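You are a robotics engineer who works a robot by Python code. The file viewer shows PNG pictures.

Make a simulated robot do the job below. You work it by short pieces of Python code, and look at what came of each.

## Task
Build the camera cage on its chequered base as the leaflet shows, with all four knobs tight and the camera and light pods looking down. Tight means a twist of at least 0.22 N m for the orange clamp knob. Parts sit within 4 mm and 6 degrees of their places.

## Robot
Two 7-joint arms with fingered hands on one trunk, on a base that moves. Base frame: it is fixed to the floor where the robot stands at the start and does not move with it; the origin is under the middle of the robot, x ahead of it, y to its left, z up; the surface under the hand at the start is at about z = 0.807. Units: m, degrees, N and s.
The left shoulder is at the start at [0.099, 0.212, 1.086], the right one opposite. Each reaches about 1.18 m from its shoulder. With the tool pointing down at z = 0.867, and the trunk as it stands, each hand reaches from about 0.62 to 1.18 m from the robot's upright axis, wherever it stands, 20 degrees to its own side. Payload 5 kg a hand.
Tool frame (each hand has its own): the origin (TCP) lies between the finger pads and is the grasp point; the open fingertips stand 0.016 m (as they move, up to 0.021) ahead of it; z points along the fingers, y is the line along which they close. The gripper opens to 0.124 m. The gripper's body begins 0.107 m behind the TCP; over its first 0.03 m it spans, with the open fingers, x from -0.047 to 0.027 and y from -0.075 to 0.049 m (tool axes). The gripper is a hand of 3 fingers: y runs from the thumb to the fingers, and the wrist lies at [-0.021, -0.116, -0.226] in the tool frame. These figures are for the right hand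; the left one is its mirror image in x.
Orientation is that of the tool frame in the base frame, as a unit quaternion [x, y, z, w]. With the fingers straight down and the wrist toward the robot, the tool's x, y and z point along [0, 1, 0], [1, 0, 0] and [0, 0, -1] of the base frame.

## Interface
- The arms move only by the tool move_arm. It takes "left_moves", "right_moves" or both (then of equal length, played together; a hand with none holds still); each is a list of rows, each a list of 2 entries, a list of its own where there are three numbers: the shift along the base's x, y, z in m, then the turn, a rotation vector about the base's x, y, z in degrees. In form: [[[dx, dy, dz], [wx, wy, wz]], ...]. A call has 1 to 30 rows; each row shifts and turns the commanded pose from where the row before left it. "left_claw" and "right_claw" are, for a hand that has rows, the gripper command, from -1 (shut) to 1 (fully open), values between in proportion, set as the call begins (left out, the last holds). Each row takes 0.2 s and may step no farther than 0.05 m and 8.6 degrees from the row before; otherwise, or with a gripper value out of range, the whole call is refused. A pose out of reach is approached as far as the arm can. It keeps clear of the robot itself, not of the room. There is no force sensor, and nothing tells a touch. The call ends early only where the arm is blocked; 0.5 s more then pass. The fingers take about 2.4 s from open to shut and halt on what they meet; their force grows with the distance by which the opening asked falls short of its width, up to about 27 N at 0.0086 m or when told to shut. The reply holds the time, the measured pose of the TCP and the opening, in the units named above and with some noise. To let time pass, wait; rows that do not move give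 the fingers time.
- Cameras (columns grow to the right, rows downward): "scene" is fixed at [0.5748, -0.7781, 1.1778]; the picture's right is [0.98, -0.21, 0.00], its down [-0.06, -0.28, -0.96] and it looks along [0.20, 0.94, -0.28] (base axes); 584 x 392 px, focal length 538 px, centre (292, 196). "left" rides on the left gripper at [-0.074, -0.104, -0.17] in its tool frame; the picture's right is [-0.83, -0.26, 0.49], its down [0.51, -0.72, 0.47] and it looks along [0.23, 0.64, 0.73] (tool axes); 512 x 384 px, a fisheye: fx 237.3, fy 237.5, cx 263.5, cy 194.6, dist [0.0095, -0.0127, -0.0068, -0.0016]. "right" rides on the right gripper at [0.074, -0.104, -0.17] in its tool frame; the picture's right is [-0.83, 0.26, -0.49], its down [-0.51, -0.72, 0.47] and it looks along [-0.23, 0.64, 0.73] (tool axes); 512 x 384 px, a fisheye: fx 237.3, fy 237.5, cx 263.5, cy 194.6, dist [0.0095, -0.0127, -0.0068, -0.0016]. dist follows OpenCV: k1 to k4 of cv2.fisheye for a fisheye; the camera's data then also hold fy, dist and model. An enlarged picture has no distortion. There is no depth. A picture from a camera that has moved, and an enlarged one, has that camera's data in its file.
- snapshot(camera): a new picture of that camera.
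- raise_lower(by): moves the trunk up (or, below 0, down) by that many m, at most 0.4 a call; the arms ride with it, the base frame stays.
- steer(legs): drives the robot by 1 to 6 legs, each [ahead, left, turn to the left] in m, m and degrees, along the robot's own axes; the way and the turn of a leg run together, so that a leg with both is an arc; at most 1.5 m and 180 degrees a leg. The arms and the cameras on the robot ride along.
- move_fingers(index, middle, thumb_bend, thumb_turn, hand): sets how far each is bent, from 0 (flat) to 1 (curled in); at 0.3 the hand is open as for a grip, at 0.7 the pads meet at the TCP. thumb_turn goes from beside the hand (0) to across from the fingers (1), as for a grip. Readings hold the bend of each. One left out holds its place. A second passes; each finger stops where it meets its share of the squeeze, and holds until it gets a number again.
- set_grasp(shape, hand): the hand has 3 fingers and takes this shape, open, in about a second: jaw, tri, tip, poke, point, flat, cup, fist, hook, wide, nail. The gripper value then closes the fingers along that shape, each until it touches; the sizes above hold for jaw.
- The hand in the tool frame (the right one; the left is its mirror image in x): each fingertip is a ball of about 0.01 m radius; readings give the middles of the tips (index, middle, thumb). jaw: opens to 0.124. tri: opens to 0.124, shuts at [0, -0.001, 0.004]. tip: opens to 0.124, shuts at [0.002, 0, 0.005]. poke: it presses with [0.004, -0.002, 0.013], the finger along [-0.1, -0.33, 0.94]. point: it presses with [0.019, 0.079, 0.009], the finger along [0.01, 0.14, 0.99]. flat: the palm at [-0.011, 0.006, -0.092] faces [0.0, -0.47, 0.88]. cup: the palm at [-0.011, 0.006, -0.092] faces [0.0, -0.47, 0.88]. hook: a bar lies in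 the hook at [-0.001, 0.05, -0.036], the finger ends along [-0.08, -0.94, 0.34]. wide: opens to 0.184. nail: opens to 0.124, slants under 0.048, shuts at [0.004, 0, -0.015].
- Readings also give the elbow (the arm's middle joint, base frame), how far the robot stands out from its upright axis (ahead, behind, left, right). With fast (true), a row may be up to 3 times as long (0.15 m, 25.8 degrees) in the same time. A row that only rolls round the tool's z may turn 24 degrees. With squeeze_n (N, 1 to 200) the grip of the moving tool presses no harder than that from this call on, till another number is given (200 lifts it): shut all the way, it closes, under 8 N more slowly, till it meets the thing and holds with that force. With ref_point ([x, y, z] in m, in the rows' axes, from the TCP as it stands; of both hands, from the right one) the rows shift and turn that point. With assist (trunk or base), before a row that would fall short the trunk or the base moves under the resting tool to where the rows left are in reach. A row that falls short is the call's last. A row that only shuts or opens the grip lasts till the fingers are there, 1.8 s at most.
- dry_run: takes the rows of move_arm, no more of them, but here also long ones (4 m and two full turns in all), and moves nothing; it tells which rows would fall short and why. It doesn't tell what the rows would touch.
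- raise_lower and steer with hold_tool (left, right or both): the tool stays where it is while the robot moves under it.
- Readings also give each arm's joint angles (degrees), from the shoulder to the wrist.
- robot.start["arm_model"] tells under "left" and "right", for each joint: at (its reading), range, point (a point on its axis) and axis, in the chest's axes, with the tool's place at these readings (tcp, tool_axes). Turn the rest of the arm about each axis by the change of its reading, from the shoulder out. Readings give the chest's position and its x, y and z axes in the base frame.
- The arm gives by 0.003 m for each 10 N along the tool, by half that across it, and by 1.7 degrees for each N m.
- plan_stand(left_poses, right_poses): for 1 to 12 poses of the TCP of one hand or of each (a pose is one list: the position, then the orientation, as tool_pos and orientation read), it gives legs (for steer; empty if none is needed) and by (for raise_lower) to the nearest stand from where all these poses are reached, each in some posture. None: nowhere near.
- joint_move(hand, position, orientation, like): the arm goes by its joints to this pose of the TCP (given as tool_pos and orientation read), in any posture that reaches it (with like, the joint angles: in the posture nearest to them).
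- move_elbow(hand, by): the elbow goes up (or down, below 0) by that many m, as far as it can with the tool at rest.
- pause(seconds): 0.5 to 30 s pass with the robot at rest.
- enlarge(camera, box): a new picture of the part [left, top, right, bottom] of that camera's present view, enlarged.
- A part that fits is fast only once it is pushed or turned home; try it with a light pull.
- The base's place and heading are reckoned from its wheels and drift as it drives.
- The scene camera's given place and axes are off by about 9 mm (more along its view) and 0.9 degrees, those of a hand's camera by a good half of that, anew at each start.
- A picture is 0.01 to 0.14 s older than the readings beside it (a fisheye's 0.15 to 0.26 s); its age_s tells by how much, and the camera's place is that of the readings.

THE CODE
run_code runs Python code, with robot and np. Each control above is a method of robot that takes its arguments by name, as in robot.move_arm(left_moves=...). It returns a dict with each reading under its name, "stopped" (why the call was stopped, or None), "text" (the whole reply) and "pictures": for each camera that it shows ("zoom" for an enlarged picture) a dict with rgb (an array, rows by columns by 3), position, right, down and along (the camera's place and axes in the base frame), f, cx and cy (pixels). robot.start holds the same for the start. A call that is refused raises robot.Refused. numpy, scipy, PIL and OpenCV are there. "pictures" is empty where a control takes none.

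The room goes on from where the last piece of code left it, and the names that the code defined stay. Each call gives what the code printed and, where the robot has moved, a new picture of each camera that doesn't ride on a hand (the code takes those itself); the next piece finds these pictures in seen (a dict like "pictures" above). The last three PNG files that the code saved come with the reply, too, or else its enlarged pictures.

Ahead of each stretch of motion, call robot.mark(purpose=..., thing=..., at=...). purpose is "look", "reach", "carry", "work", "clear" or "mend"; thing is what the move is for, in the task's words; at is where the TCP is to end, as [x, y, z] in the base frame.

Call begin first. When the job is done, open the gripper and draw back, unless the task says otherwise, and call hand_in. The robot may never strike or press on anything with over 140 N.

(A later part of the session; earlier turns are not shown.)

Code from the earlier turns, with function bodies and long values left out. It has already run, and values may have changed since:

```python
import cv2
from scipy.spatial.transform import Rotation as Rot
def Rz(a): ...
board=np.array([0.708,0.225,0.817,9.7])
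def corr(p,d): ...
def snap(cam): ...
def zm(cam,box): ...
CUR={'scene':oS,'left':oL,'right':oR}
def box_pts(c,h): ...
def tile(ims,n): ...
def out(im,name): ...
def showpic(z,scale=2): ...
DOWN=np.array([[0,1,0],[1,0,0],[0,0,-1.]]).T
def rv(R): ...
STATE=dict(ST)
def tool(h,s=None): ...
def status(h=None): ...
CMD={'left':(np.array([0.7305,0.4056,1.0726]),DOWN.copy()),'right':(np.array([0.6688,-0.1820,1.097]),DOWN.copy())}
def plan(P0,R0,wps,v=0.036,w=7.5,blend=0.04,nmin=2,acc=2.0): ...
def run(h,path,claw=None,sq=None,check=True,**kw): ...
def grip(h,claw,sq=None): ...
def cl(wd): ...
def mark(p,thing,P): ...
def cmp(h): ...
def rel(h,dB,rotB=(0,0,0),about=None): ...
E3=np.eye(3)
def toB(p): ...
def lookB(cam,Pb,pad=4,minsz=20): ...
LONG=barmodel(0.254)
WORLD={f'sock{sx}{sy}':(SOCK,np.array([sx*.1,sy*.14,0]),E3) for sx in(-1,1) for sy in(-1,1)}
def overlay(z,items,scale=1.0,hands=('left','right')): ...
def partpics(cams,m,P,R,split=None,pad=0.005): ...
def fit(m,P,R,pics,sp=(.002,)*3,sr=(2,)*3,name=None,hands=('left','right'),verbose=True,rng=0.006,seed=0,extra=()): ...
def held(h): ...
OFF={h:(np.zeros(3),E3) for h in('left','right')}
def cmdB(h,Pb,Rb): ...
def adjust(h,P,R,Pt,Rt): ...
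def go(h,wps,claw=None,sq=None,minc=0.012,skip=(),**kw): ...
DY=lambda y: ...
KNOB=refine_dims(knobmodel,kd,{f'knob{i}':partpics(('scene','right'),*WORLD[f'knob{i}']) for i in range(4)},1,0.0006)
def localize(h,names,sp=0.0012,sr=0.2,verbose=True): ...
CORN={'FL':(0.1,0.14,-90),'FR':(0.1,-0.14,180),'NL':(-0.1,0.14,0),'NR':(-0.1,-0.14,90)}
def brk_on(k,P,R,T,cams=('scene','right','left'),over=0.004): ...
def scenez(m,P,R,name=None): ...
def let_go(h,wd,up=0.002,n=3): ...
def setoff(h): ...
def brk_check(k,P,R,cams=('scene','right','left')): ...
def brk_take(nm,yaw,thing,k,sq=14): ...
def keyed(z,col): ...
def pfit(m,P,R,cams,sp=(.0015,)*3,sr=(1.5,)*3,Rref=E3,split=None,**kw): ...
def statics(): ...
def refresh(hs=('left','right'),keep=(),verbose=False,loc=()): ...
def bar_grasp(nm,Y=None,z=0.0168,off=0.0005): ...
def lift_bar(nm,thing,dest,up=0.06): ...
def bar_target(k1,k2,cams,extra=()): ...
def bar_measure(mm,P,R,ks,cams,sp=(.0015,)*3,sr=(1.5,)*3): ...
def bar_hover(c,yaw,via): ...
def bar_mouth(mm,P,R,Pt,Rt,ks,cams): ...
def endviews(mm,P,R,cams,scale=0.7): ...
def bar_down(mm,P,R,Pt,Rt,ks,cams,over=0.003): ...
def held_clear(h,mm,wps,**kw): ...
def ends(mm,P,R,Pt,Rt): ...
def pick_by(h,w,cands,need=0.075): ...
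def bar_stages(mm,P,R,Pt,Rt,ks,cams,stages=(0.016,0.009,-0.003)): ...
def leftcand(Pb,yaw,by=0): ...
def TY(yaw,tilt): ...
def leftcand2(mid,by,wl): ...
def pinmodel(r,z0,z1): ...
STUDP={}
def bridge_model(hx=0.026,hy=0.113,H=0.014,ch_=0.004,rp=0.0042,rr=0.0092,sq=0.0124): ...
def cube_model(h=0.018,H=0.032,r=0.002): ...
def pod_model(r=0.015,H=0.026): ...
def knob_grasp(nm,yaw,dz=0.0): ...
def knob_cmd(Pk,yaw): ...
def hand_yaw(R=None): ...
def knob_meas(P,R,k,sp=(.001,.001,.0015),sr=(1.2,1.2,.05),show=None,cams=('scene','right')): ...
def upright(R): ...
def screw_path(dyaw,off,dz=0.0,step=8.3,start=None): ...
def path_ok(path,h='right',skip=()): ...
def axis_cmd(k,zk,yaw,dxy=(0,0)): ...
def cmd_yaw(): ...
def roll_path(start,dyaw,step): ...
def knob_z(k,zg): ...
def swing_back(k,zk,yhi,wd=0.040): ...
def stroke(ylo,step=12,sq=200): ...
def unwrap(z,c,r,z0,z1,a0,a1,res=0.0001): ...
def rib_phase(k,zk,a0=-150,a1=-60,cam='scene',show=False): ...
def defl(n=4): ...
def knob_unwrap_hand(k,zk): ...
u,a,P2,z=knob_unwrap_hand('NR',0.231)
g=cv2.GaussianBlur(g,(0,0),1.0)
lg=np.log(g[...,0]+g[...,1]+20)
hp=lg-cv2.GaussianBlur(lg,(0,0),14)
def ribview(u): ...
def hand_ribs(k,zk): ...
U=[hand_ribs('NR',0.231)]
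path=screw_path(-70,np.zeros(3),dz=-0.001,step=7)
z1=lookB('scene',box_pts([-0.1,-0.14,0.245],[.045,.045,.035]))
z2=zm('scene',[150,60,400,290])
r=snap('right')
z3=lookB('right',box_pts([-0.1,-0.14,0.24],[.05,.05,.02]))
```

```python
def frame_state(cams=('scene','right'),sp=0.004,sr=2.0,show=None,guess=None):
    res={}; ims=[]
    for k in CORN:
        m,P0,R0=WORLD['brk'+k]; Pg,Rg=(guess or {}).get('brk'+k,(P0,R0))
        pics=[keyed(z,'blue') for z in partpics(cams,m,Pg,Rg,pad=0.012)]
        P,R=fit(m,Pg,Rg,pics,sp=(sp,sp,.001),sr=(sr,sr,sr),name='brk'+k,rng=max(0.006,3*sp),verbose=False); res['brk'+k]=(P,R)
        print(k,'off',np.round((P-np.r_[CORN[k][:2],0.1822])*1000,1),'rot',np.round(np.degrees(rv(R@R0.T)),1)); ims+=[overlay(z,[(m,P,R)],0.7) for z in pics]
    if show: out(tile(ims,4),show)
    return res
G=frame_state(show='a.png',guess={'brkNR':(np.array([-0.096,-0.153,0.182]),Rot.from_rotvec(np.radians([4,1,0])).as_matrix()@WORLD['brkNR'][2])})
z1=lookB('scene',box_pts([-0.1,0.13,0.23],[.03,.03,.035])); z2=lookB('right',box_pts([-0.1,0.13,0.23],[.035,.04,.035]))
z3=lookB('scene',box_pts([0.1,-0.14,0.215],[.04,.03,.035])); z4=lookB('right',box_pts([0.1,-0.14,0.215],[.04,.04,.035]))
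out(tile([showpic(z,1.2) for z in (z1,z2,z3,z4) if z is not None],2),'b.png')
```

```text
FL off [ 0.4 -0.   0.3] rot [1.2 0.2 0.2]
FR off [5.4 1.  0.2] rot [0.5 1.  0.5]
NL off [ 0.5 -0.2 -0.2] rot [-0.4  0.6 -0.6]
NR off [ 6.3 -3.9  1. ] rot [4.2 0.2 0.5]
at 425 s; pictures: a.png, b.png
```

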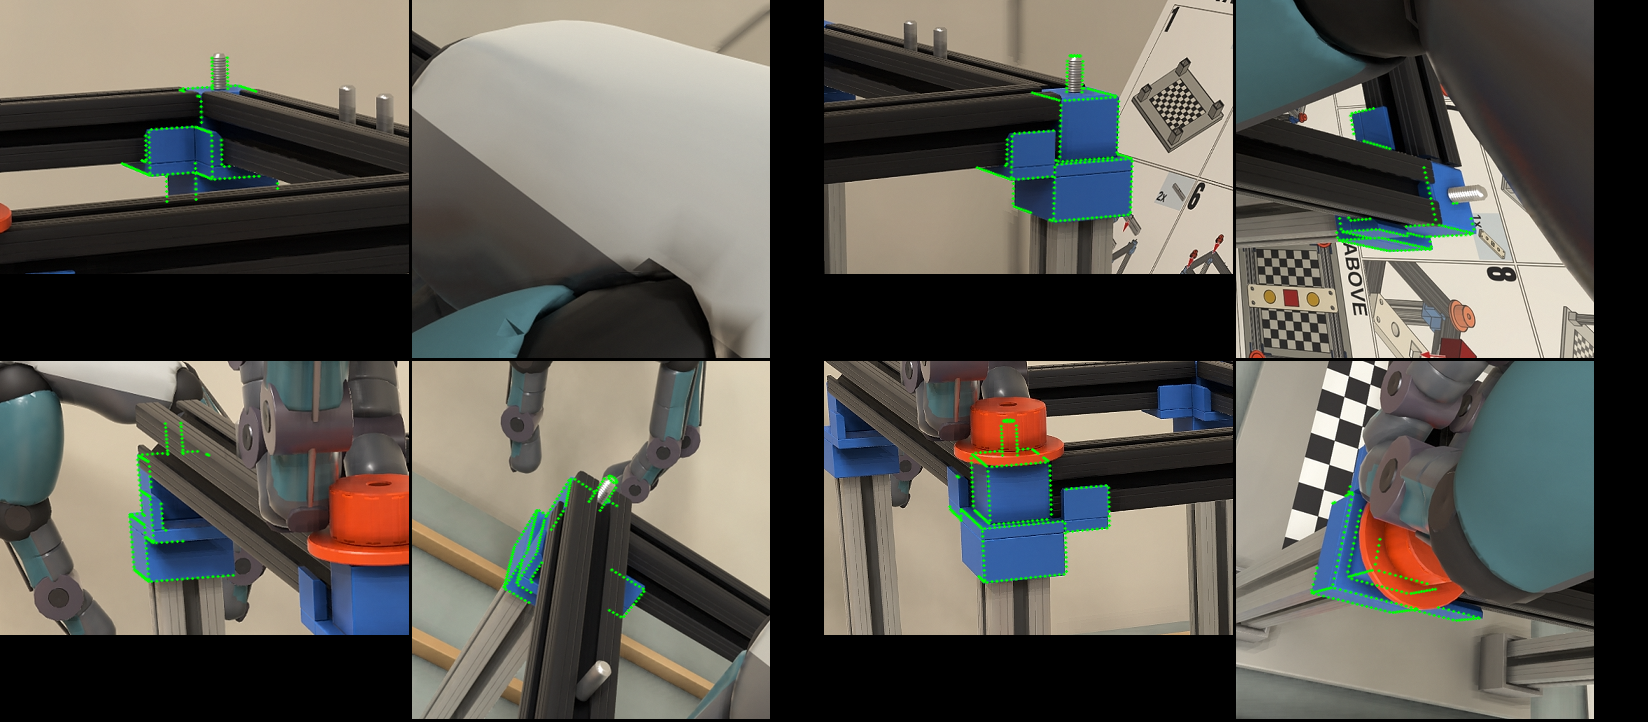

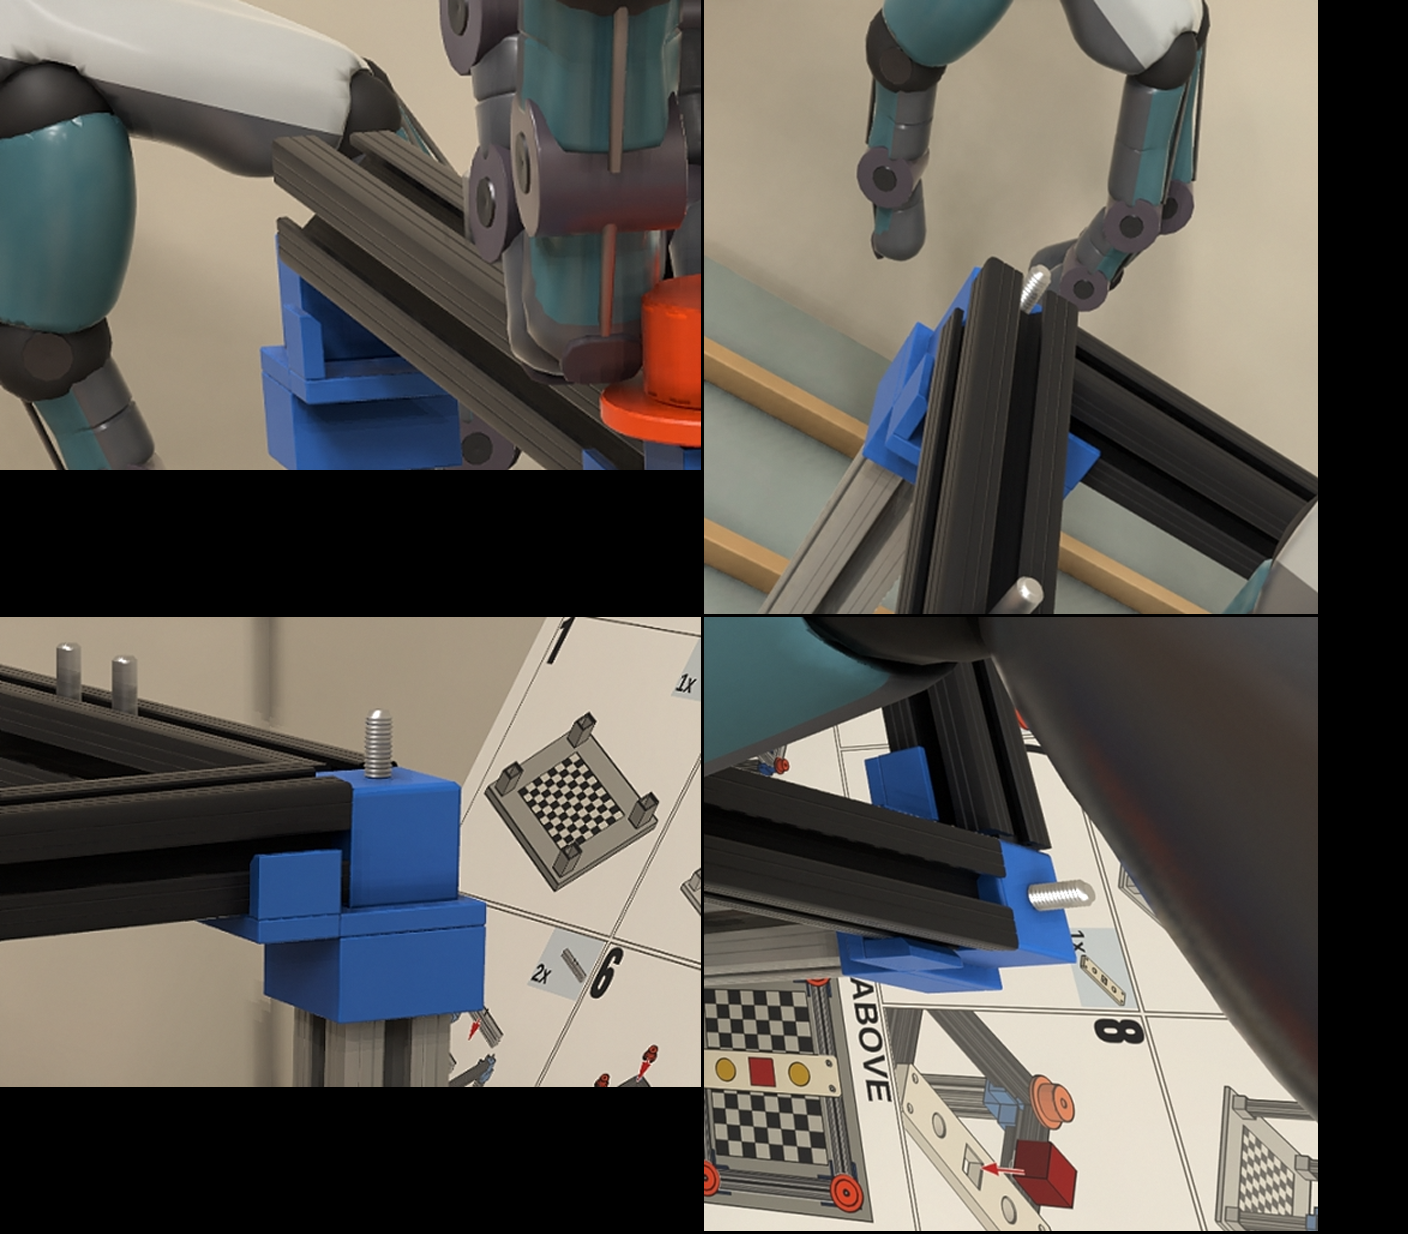

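```python
def look_state(tag='a.png'):
    refresh(['right'],loc=())
    z0=lookB('scene',box_pts([-0.1,-0.14,0.235],[.04,.04,.035])); z1=lookB('scene',box_pts([-0.1,0.13,0.22],[.025,.025,.03])); z2=lookB('right',box_pts([-0.1,0.13,0.22],[.035,.04,.035]))
    out(tile([overlay(z0,[WORLD['brkNR']],1.0,hands=()),overlay(z1,[WORLD['barN']],1.0,hands=())]+([showpic(z2,0.9)] if z2 is not None else []),3),tag)
A=rel('right',[-0.005,0.009,0.001]); mark('mend','orange knob',A[0])
run('right',plan(*CMD['right'],[A],v=0.0012)); print(STATE['right_fingertips'])
look_state()
```

```text
right t 427.5 tcpB [-103.7 -128.   252.4] read-cmd [0.5 4.2 4.2] [ 0.47  0.03 -0.24] w 0.0001 elbowB [-0.35 -0.61  0.56] q [ 120   32 -104  104  112  -45  -28]
[[0.0102, 0.0093, 0.0055], [-0.0125, 0.0021, 0.002], [0.0076, -0.0039, 0.0013]]
right no board: readings used
at 428 s; pictures: scene, a.png
```

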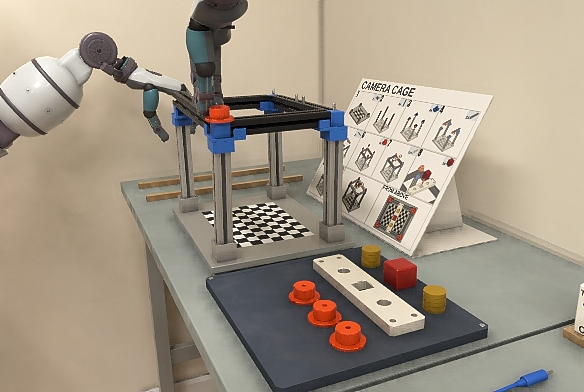

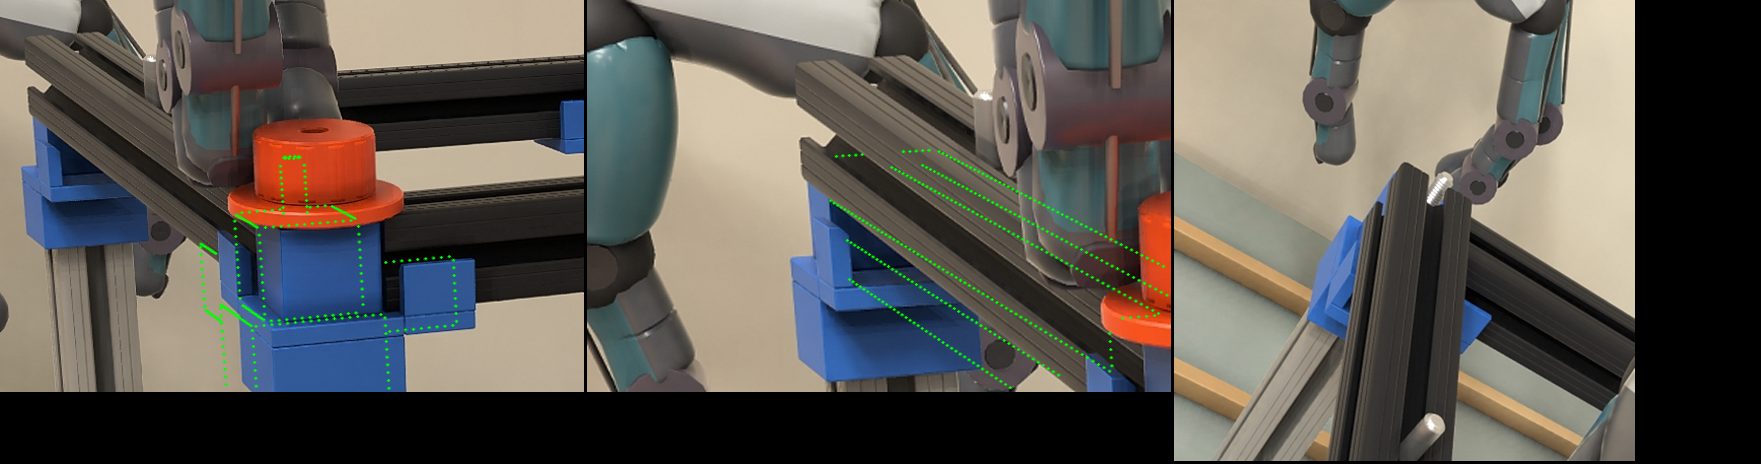

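```python
A=rel('right',[-0.004,0.010,0.001]); mark('mend','orange knob',A[0])
run('right',plan(*CMD['right'],[A],v=0.0012)); print(STATE['right_fingertips'])
look_state()
```

```text
right t 430.5 tcpB [-109.8 -121.5  250.9] read-cmd [-1.7  0.8  1.7] [ 0.23 -0.04 -0.24] w 0.0001 elbowB [-0.35 -0.6   0.55] q [ 120   32 -104  105  112  -44  -26]
[[0.0045, 0.0087, 0.0056], [-0.0133, -0.0014, 0.0001], [0.0037, -0.0048, 0.0023]]
right no board: readings used
at 431 s; pictures: scene, a.png
```

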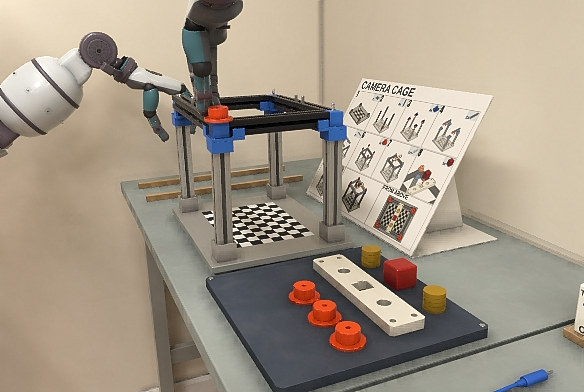

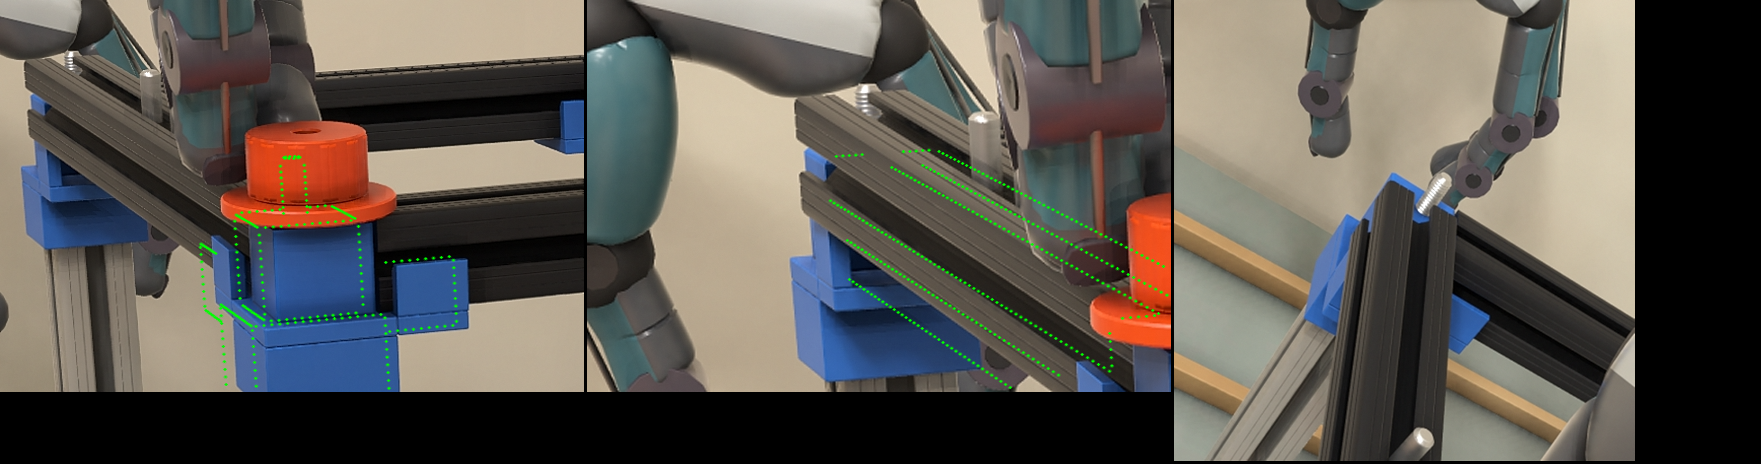

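```python
A=rel('right',[-0.002,0.004,0.012]); Bq=rel('right',[-0.002,0.01,0.045]); mark('mend','long bar',Bq[0])
go('right',[A,Bq],v=0.012)
WORLD['knobNR']=(KNOB,np.array([-0.096,-0.142,0.231]),E3)
refresh(['right','left'],loc=()); 
localize('right',[k for k in WORLD if k.startswith('sock')]+['brkNL','postNL','postFL'],verbose=True)
G=frame_state(show='a.png',sp=0.002,sr=1.2,guess={'brkNR':(np.array([-0.096,-0.142,0.182]),Rot.from_rotvec(np.radians([2.5,1,1])).as_matrix()@WORLD['brkNR'][2])})
Rg=Rot.from_rotvec(np.radians([2.8,0,2])).as_matrix()
Pb,Rb,pics=pfit(LONG,np.array([-0.1,-0.001,0.224]),Rg,('scene','right'),sp=(.002,.002,.002),sr=(1,1.5,1),name='barN',split=2); print(ends(LONG,Pb,Rb,np.array([-0.0998,0,0.2173]),E3))
out(tile([overlay(z,[(LONG,Pb,Rb)],1.0) for z in pics],2),'b.png')
```

```text
sim 6 rows q [ 123   31 -102  105  114  -47  -25] err 0.0000 margin 39 elbow [-0.35 -0.6   0.58] [('brkNR', (0.075, 'hand')), ('barN', (0.088, 'hand')), ('barR', (0.092, 'hand'))]
right t 432.7 tcpB [-110.9 -112.5  296.4] read-cmd [-0.8 -0.2  2.2] [ 0.23 -0.04 -0.24] w 0.0001 elbowB [-0.35 -0.6   0.58] q [ 124   31 -103  105  114  -46  -25]
right no board: readings used
fit cam right P [-202.  -201.3  466.8] dP [-0.  -0.5 -0.1] dR [ 0.04 -0.03  0.04] sd [0.25 0.59 0.31] [0.07 0.03 0.03] n [58, 224, 51, 307, 370, 250] inl 0.74 score 0.251
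FL off [0.2 0.  0.4] rot [ 0.9  0.1 -0. ]
FR off [-0.6  0.3  0.3] rot [ 0.3  0.  -0.1]
NL off [ 0.5 -0.1  0.1] rot [ 0.3  0.3 -0.5]
NR off [ 0.3 -3.2  0.7] rot [ 2.8 -0.1 -0.3]
fit barN P [-103.5   -5.   224.7] dP [-3.5 -4.   0.7] dR [0.03 0.27 0.03] sd [0.07 0.31 0.08] [0.06 0.25 0.05] n [249, 332, 147, 241] inl 0.75 score 0.276
  rot err [2.84 0.27 2.02]
  ends [[0.8, -4.8, 1.1], [-8.1, -5.3, 13.7]]
[[ 0.0008 -0.0048  0.0011]
 [-0.0081 -0.0053  0.0137]]
at 433 s; pictures: scene, a.png, b.png
```

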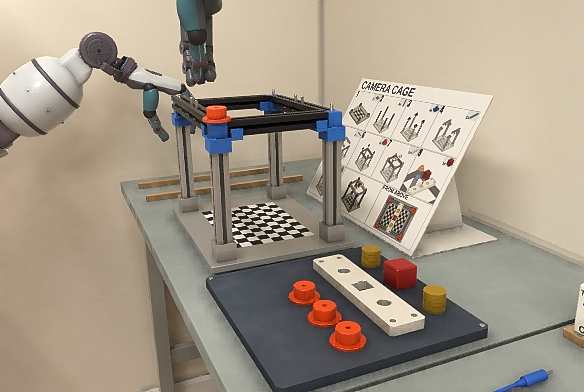

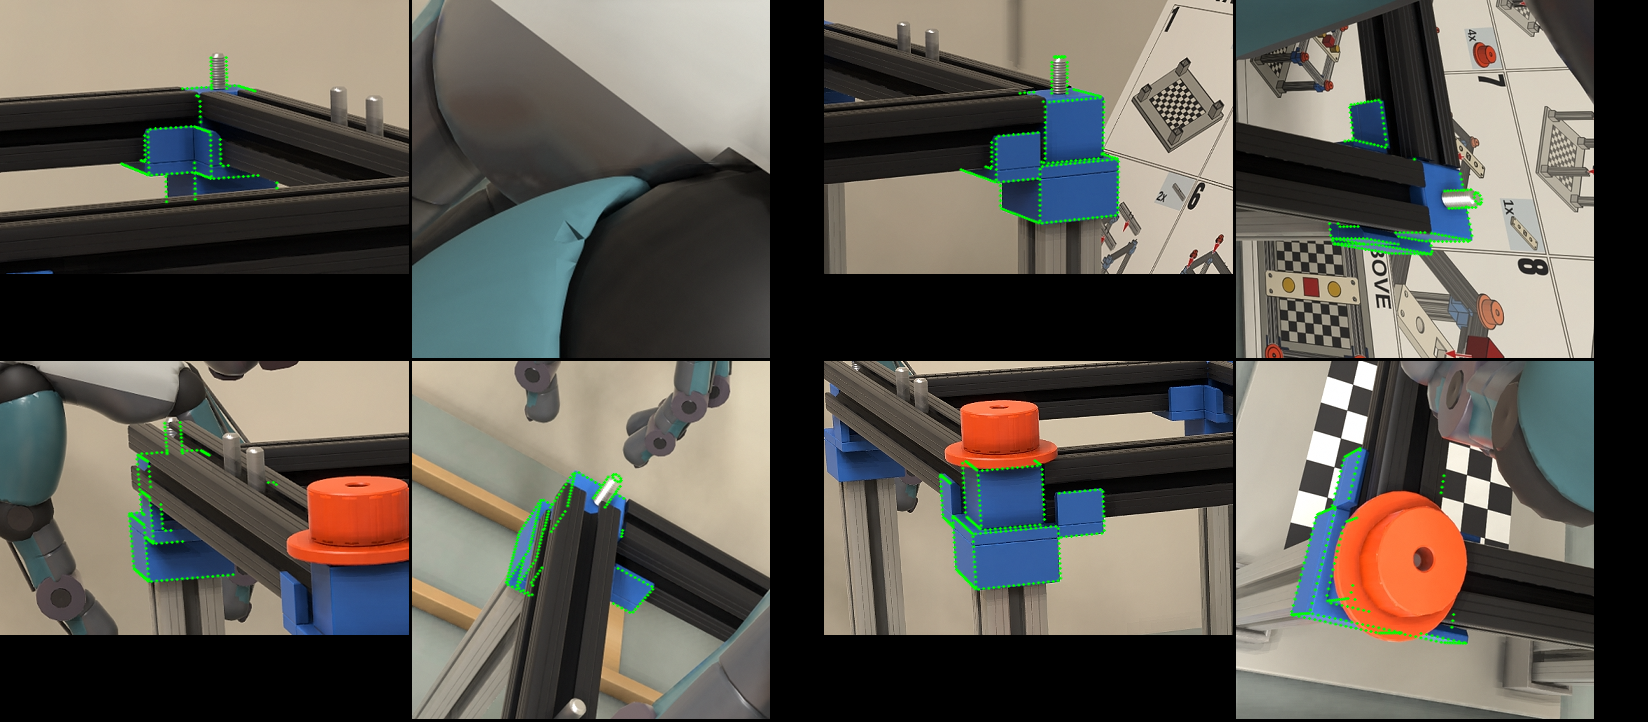

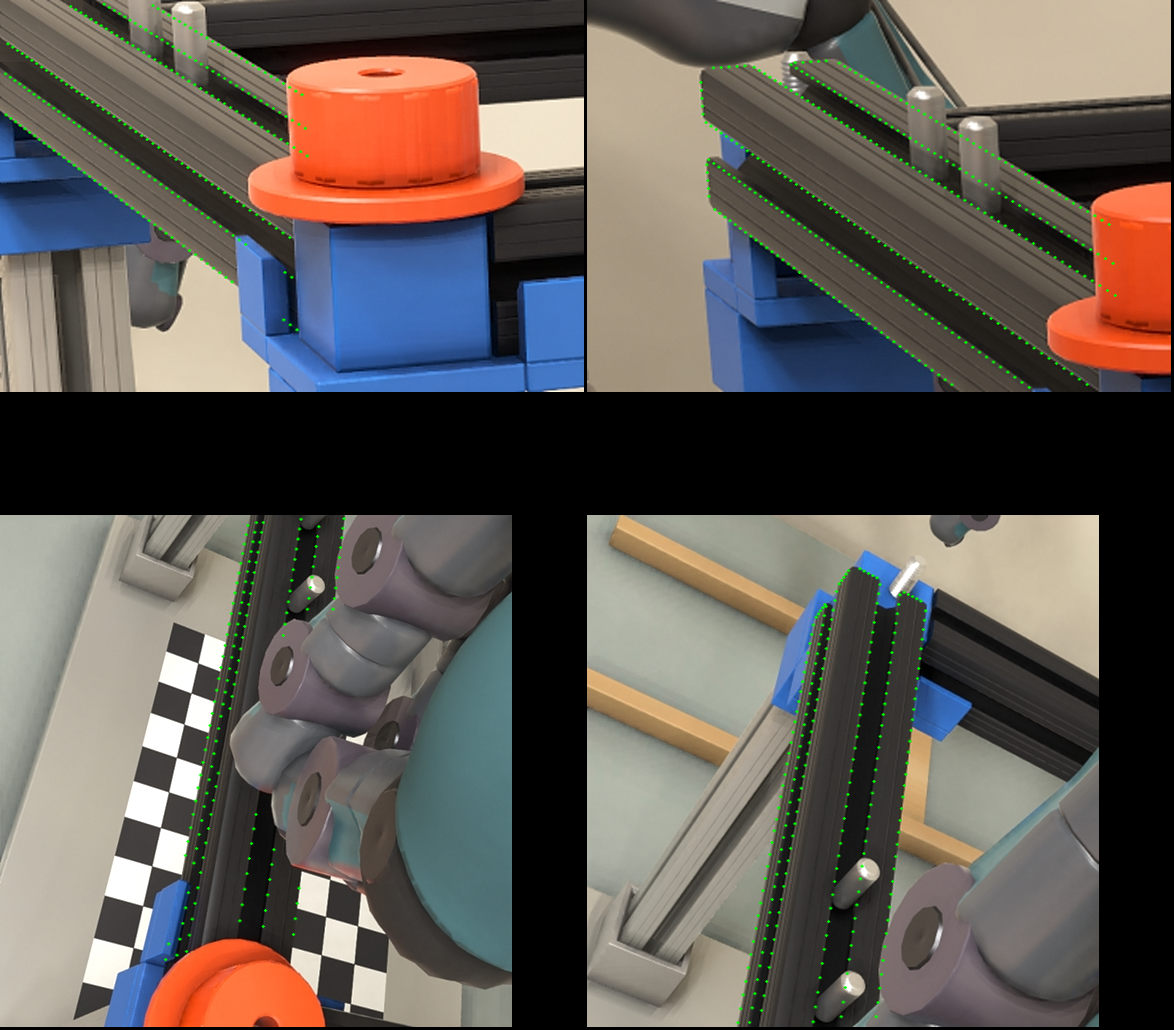

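```python
WORLD['barN']=(LONG,Pb,Rb); m,_,R0=WORLD['brkNR']; BRK_NR0=WORLD['brkNR']
WORLD['knobNR']=(KNOB,np.array([-0.0997,-0.1456,0.231]),Rot.from_rotvec(np.radians([2.8,0,0])).as_matrix())
STAT0=statics
def statics(): return [k for k in WORLD if k.startswith(('post','sock','brk')) and k not in NOTSTATIC]
NOTSTATIC={'brkNR','postNR'}
c=Pb+Rb[:,1]*0.072; Rg=Rb@DOWN
OFF['right']=(Rz(board[3])@np.array([-0.0007,0.0012,0.002]),E3)
g=cmdB('right',c+Rb[:,2]*0.0055,Rg); hov=(g[0]+[0,0,0.04],g[1])
mark('mend','long bar',g[0])
go('right',[cmdB('right',np.array([-0.108,-0.02,0.297]),DY(35)),hov],claw=cl(0.044),sq=8,v=0.03)
refresh(['right'],loc=('right',)); cmp('right'); print(STATE['right_fingertips'])
Pb,Rb,pics=pfit(LONG,Pb,Rb,('scene','right'),sp=(.001,)*3,sr=(.5,1,.5),name='barN',split=2); ends(LONG,Pb,Rb,np.array([-0.0998,0,0.2173]),E3)
out(tile([overlay(z,[(LONG,Pb,Rb)],1.0) for z in pics],2),'b.png')
```

```text
sim 12 rows q [ 137    1 -114  107   70  -61  104] err 0.0000 margin 24 elbow [-0.29 -0.36  0.69] [('barN', (0.096, 'hand')), ('brkNL', (0.1, 'hand')), ('knobNR', (0.113, 'hand'))]
right t 436.0 tcpB [-106.2   65.6  272.9] read-cmd [-1.   0.2  1.1] [ 0.1  -0.18 -0.64] w 0.043 elbowB [-0.29 -0.36  0.69] q [ 136    0 -114  106   69  -62  105]
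right no board: readings used
right true tcpB [-107.7   66.8  274.3] true-cmd [-2.4  1.5  2.5] [ 0.06 -0.2  -0.51]
[[0.0119, 0.0317, 0.0053], [-0.0118, 0.0326, 0.0049], [0.001, -0.0327, 0.0033]]
fit barN P [-104.    -5.4  225.2] dP [-0.5 -0.4  0.4] dR [-0.13  0.12 -0.15] sd [0.07 0.11 0.08] [0.05 0.27 0.04] n [264, 331, 174, 156] inl 0.66 score 0.233
  rot err [2.71 0.39 1.87]
  ends [[-0.1, -5.2, 1.8], [-8.3, -5.7, 13.9]]
at 436 s; pictures: scene, b.png
```

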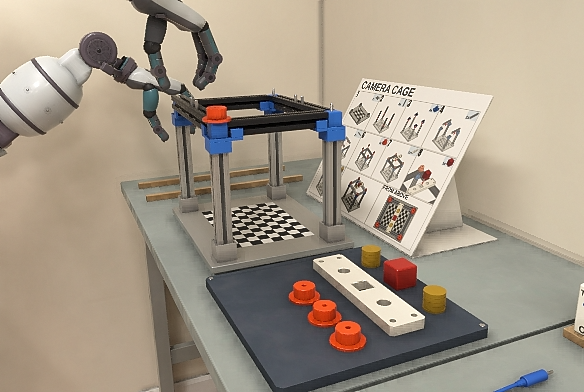

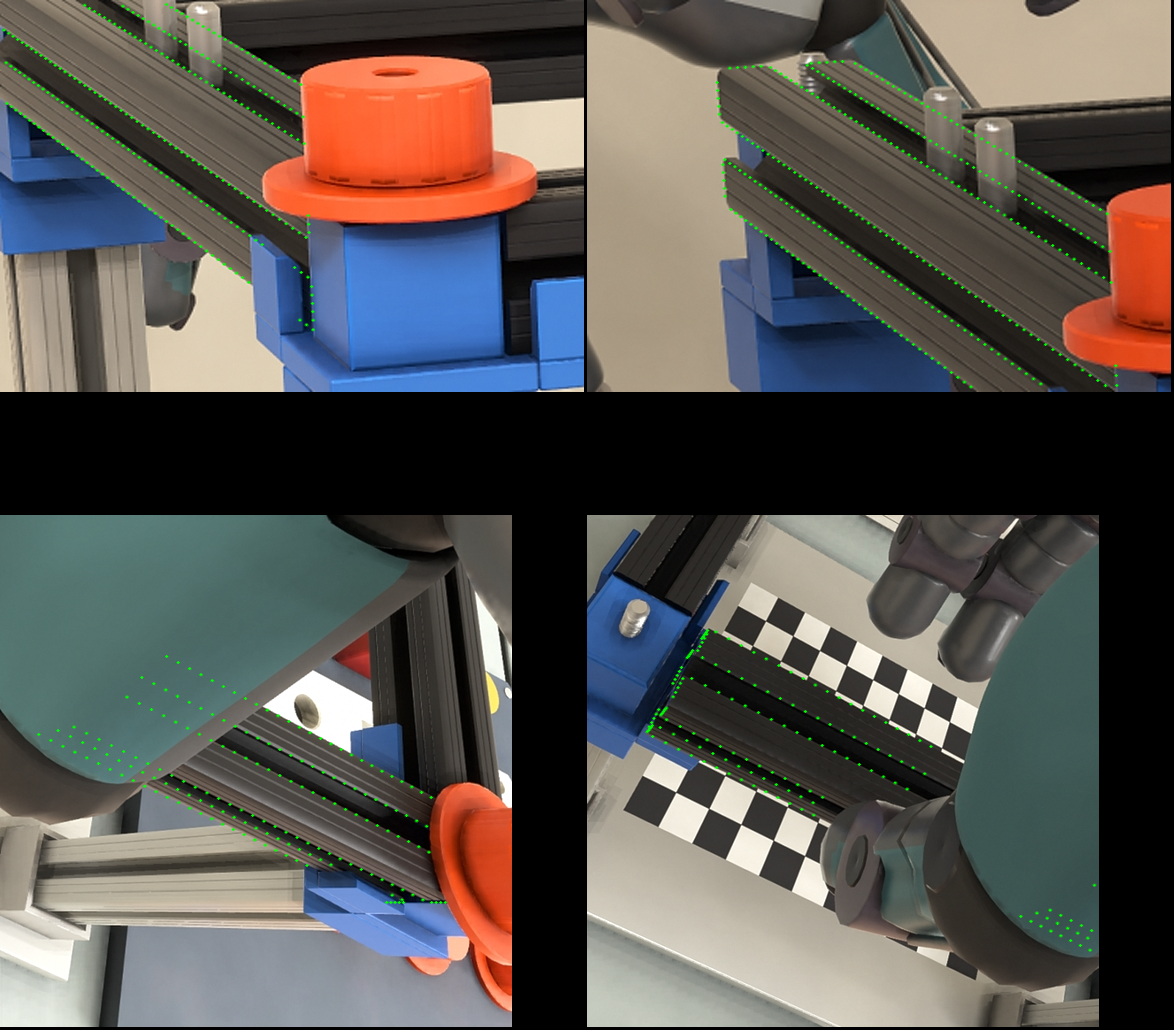

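```python
c=Pb+Rb[:,1]*0.072; g=cmdB('right',c+Rb[:,2]*0.0055,Rot.from_rotvec(rv(Rb)*[1,0,1]).as_matrix()@DOWN)
go('right',[g],v=0.015,skip=('barN',))
grip('right',-1,sq=9); print(STATE['right_fingertips'])
refresh(['right'],loc=('right',))
PT=np.array([-0.0997,0.0003,0.2173])
Pb,Rb,pics=pfit(LONG,Pb,Rb,('scene','right'),sp=(.001,)*3,sr=(.5,1,.5),name='barN',split=2); E_=ends(LONG,Pb,Rb,PT,E3)
R1=Rot.from_rotvec(rv(Rb)*[1,0,0]).as_matrix(); P1=np.array([PT[0],Pb[1],Pb[2]+0.0004])
run('right',plan(*CMD['right'],[adjust('right',Pb,Rb,P1,R1)],v=0.0015,w=0.6))
refresh(['right'],loc=('right',))
Pb,Rb,pics=pfit(LONG,P1,R1,('scene','right'),sp=(.0015,)*3,sr=(.8,1,.8),name='barN',split=2); E_=ends(LONG,Pb,Rb,PT,E3)
out(tile([overlay(z,[(LONG,Pb,Rb)],1.0) for z in pics],2),'b.png')
```

```text
sim 5 rows q [ 133    0 -116  106   65  -61  107] err 0.0000 margin 23 elbow [-0.28 -0.36  0.67] [('brkNL', (0.063, 'hand')), ('barL', (0.087, 'hand')), ('postNL', (0.113, 'hand'))]
right t 437.8 tcpB [-104.    65.8  232.9] read-cmd [-0.1  1.1  1.4] [ 0.28 -0.13 -0.35] w 0.043 elbowB [-0.28 -0.36  0.67] q [ 134    0 -116  106   66  -60  107]
right t 439.3 tcpB [-103.9   66.1  232.7] read-cmd [-0.   1.4  1.2] [ 0.28 -0.13 -0.35] w 0.0218 elbowB [-0.28 -0.36  0.67] q [ 134    0 -116  106   65  -60  107]
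[[0.013, 0.0189, 0.0048], [-0.0123, 0.0189, 0.0047], [0.0003, -0.0238, 0.0035]]
right no board: readings used
fit barN P [-103.5   -5.3  224.1] dP [ 0.5  0.2 -1.1] dR [ 0.01 -0.37  0.19] sd [0.1  0.11 0.1 ] [0.07 0.3  0.07] n [235, 266, 172, 157] inl 0.71 score 0.228
  rot err [2.71 0.02 2.07]
  ends [[0.8, -5.3, 0.8], [-8.4, -5.8, 12.8]]
right t 441.4 tcpB [-98.3  67.2 233.6] read-cmd [-0.8  2.4  1.7] [ 0.04 -0.01 -0.3 ] w 0.0197 elbowB [-0.28 -0.35  0.67] q [ 134   -1 -116  105   66  -62  108]
right no board: readings used
fit barN P [-99.9  -4.9 224.9] dP [-0.2  0.3  0.4] dR [0.43 0.35 1.18] sd [0.1  0.11 0.11] [0.07 0.29 0.07] n [218, 262, 179, 156] inl 0.68 score 0.225
  rot err [3.14 0.38 1.17]
  ends [[2.4, -5.0, 0.6], [-2.7, -5.5, 14.5]]
at 442 s; pictures: scene, b.png
```

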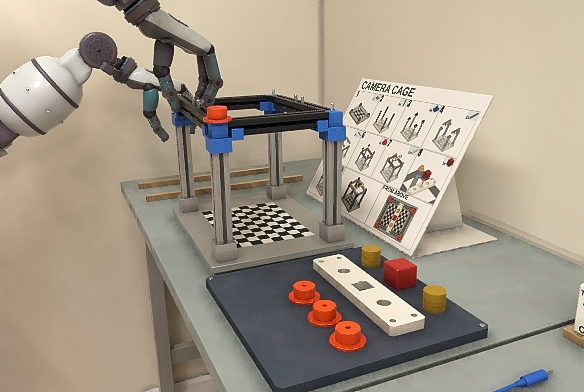

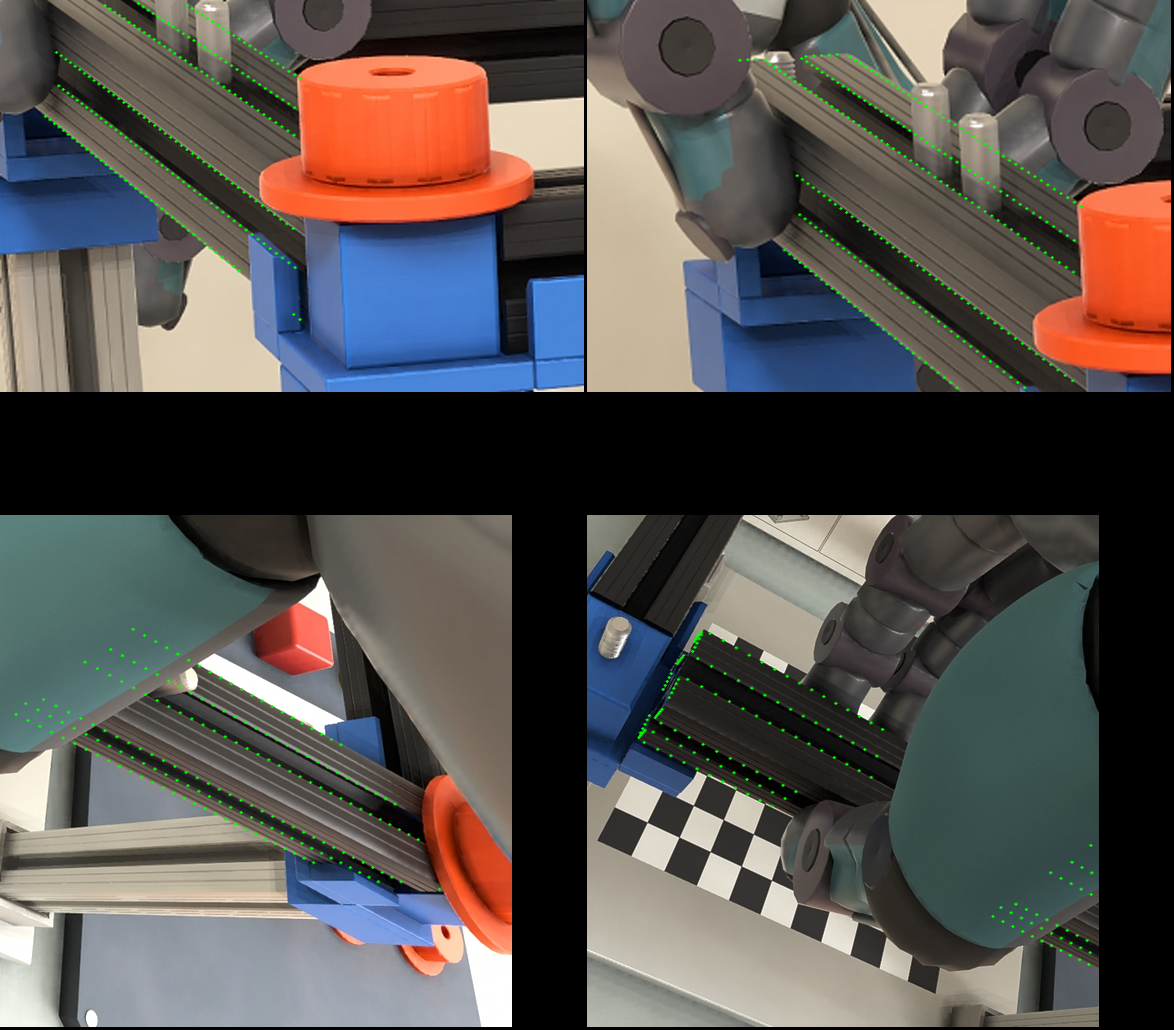

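```python
run('right',plan(*CMD['right'],[rel('right',[0.0022,0,0],[0,0,-1.2])],v=0.0012,w=0.5))
refresh(['right'],loc=('right',))
Pb,Rb,pics=pfit(LONG,Pb+[0.0015,0,0],Rot.from_rotvec(rv(Rb)*[1,0,0.5]).as_matrix(),('scene','right'),sp=(.001,)*3,sr=(.5,1,.6),name='barN',split=2); E_=ends(LONG,Pb,Rb,PT,E3)
if abs(E_[1,0])<0.0011:
    R1=Rot.from_rotvec(rv(Rb)*[0.45,0,1]).as_matrix(); P1=np.array([Pb[0]-E_[1,0]*0.6,PT[1]+(Pb[1]-PT[1])*0.5,PT[2]+(Pb[2]-PT[2])*0.45])
    run('right',plan(*CMD['right'],[adjust('right',Pb,Rb,P1,R1)],v=0.0015,w=0.6))
    refresh(['right'],loc=('right',))
    Pb,Rb,pics=pfit(LONG,P1,R1,('scene','right'),sp=(.0015,)*3,sr=(.8,1,.8),name='barN',split=2); E_=ends(LONG,Pb,Rb,PT,E3)
out(tile([overlay(z,[(LONG,Pb,Rb)],1.0) for z in pics],2),'b.png')
```

```text
right t 443.0 tcpB [-96.3  65.3 232.3] read-cmd [-1.   0.6  0.4] [ 0.2  -0.   -0.24] w 0.0197 elbowB [-0.28 -0.35  0.67] q [ 134   -1 -116  105   66  -62  109]
right no board: readings used
fit barN P [-97.9  -5.2 224.2] dP [ 0.4 -0.2 -0.7] dR [0.04 0.02 0.35] sd [0.1  0.11 0.11] [0.07 0.3  0.07] n [216, 253, 174, 152] inl 0.76 score 0.228
  rot err [3.18 0.03 0.94]
  ends [[3.9, -5.3, -0.2], [-0.3, -5.7, 13.9]]
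right t 445.0 tcpB [-94.6  68.3 227.5] read-cmd [0.6 0.6 1.6] [ 0.01  0.22 -0.4 ] w 0.0197 elbowB [-0.27 -0.34  0.65] q [ 132   -2 -114  104   66  -66  106]
right no board: readings used
fit barN P [-99.5  -2.4 221.5] dP [-1.7 -0.   1.2] dR [-0.23 -0.59 -0.87] sd [0.09 0.1  0.09] [0.06 0.28 0.05] n [239, 275, 182, 149] inl 0.70 score 0.214
  rot err [ 1.19 -0.6   0.08]
  ends [[0.4, -2.7, 1.6], [0.1, -2.8, 6.9]]
at 446 s; pictures: scene, b.png
```

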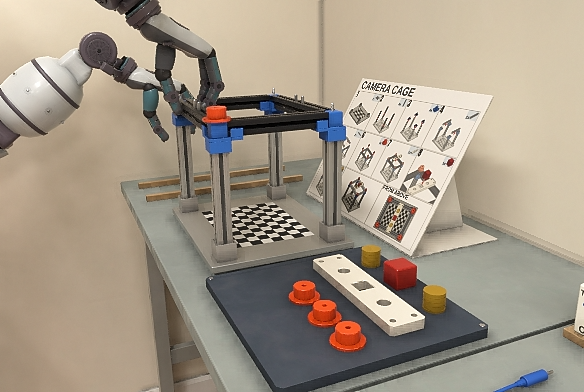

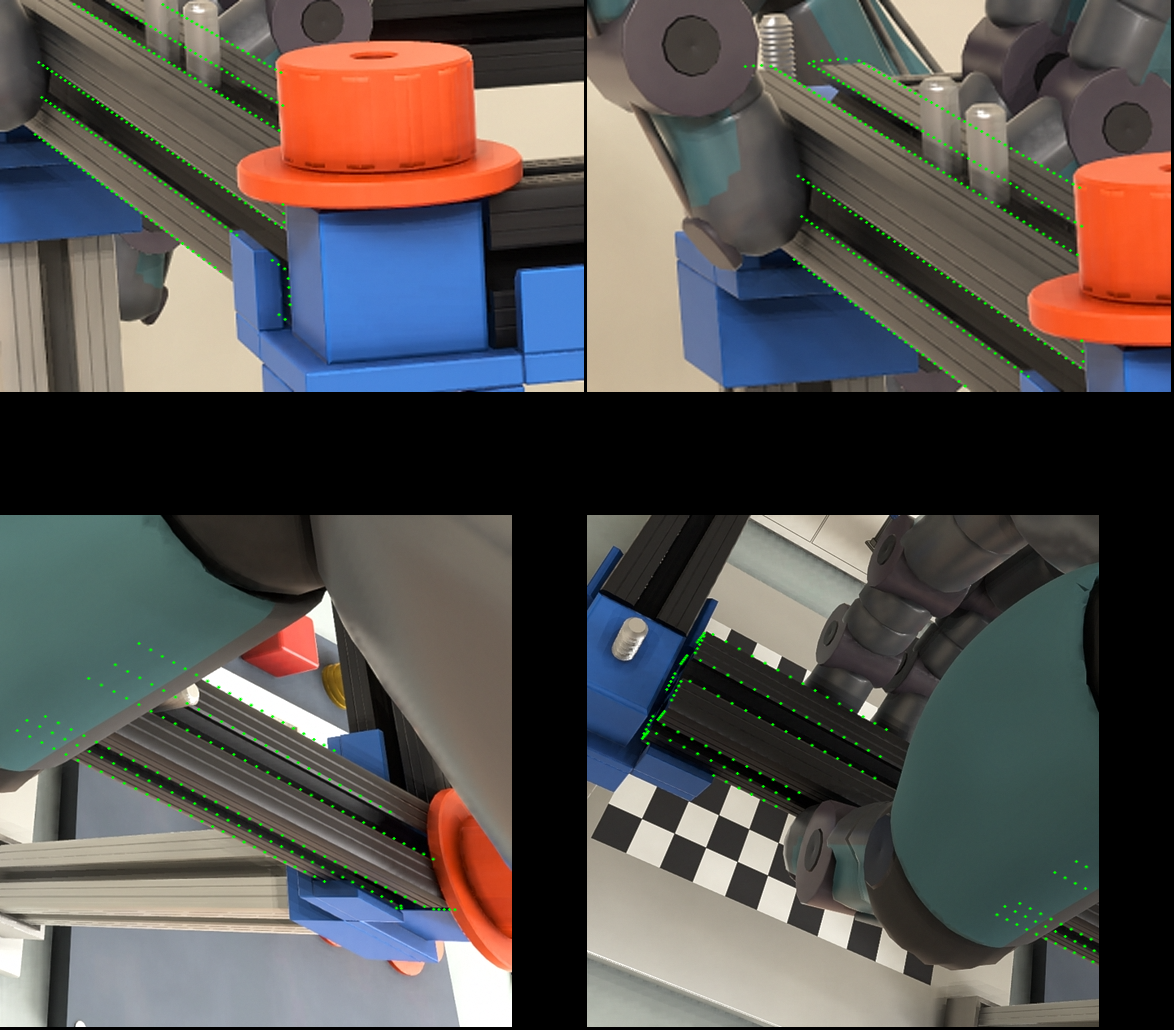

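```python
A=adjust('right',Pb,Rb,PT+[0,-0.0003,-0.0022],Rot.from_rotvec(rv(Rb)*[0,0,0.5]).as_matrix())
run('right',plan(*CMD['right'],[A],v=0.002,w=0.6))
let_go('right',0.044,up=0.0015,n=2)
up=rel('right',[0,-0.005,0.042]); go('right',[up],v=0.02,skip=('barN',))
WORLD['barN']=(LONG,PT,E3); WORLD['knobNR']=(KNOB,np.r_[STUDP['NR'][:2],0.231],E3)
refresh(['right'],loc=('right',))
G=frame_state(show='a.png',sp=0.001,sr=0.7)
for nm in('barN','barF','barR','barL'):
    m,P0,R0=WORLD[nm]; P,R,pics=pfit(m,P0,R0,('scene','right'),sp=(.001,)*3,sr=(.6,.6,.6),name=nm,split=2,Rref=R0)
knob_z('NR',0.231); rib_phase('NR',0.231)
```

```text
right t 447.2 tcpB [-94.3  71.7 221.8] read-cmd [1.  1.5 3.9] [ 0.16 -0.21 -0.2 ] w 0.0202 elbowB [-0.26 -0.35  0.62] q [ 128   -1 -112  102   65  -70  104]
right t 448.1 tcpB [-94.2  71.8 222.2] read-cmd [1.1 1.6 2.8] [ 0.09 -0.12 -0.36] w 0.0237 elbowB [-0.26 -0.35  0.62] q [ 128   -1 -112  103   65  -70  104]
 sim 4 rows q [ 131    0 -110  103   68  -70  102] err 0.0000 margin 22 elbow [-0.27 -0.36  0.65] [('brkNL', (0.055, 'hand')), ('barL', (0.078, 'hand')), ('postNL', (0.105, 'hand'))]
right t 449.6 tcpB [-94.9  66.5 263. ] read-cmd [0.4 1.2 1.6] [ 0.16 -0.21 -0.36] w 0.0431 elbowB [-0.27 -0.36  0.65] q [ 131    0 -109  103   68  -71  102]
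FL off [ 0.2 -0.3  0.3] rot [ 0.4  0.1 -0.1]
FR off [-0.5 -0.2  0.4] rot [ 0.3 -0.1 -0.1]
NL off [ 1.  -0.  -0.1] rot [-0.1  0.2  0.8]
NR off [-0.2  0.3  0.3] rot [ 0.3  0.4 -1.3]
fit barN P [-99.7   0.1 218.1] dP [-0.  -0.2  0.8] dR [-0.06  0.23 -0.08] sd [0.07 0.13 0.07] [0.05 0.25 0.04] n [276, 294, 167, 146] inl 0.68 score 0.247
  rot err [-0.06  0.23 -0.08]
fit barF P [ 99.4  -0.3 217.5] dP [-0.2  0.8  0.2] dR [-0.02  0.28 -0.16] sd [0.29 0.12 0.1 ] [0.05 0.2  0.15] n [169, 193, 165] inl 0.77 score 0.268
  rot err [-0.02  0.28 -0.16]
fit barR P [   0.5 -140.4  217.5] dP [ 0.5 -0.4  0.2] dR [ 0.34 -0.05  0.15] sd [0.14 0.2  0.04] [0.23 0.05 0.15] n [133, 158, 47, 2] inl 0.94 score 0.305
  rot err [ 0.34 -0.05  0.15]
fit barL P [  0.2 140.2 217.4] dP [0.2 0.5 0.1] dR [ 0.2  -0.01 -0.24] sd [0.13 0.06 0.05] [0.23 0.05 0.06] n [70, 104, 133, 135] inl 0.91 score 0.344
  rot err [ 0.2  -0.01 -0.24]
  knob z 230.94 / 230.97 x off -0.1
  rib phase 3.6 amp 0.074 z 230.97 n 360
at 450 s; pictures: scene, a.png
```

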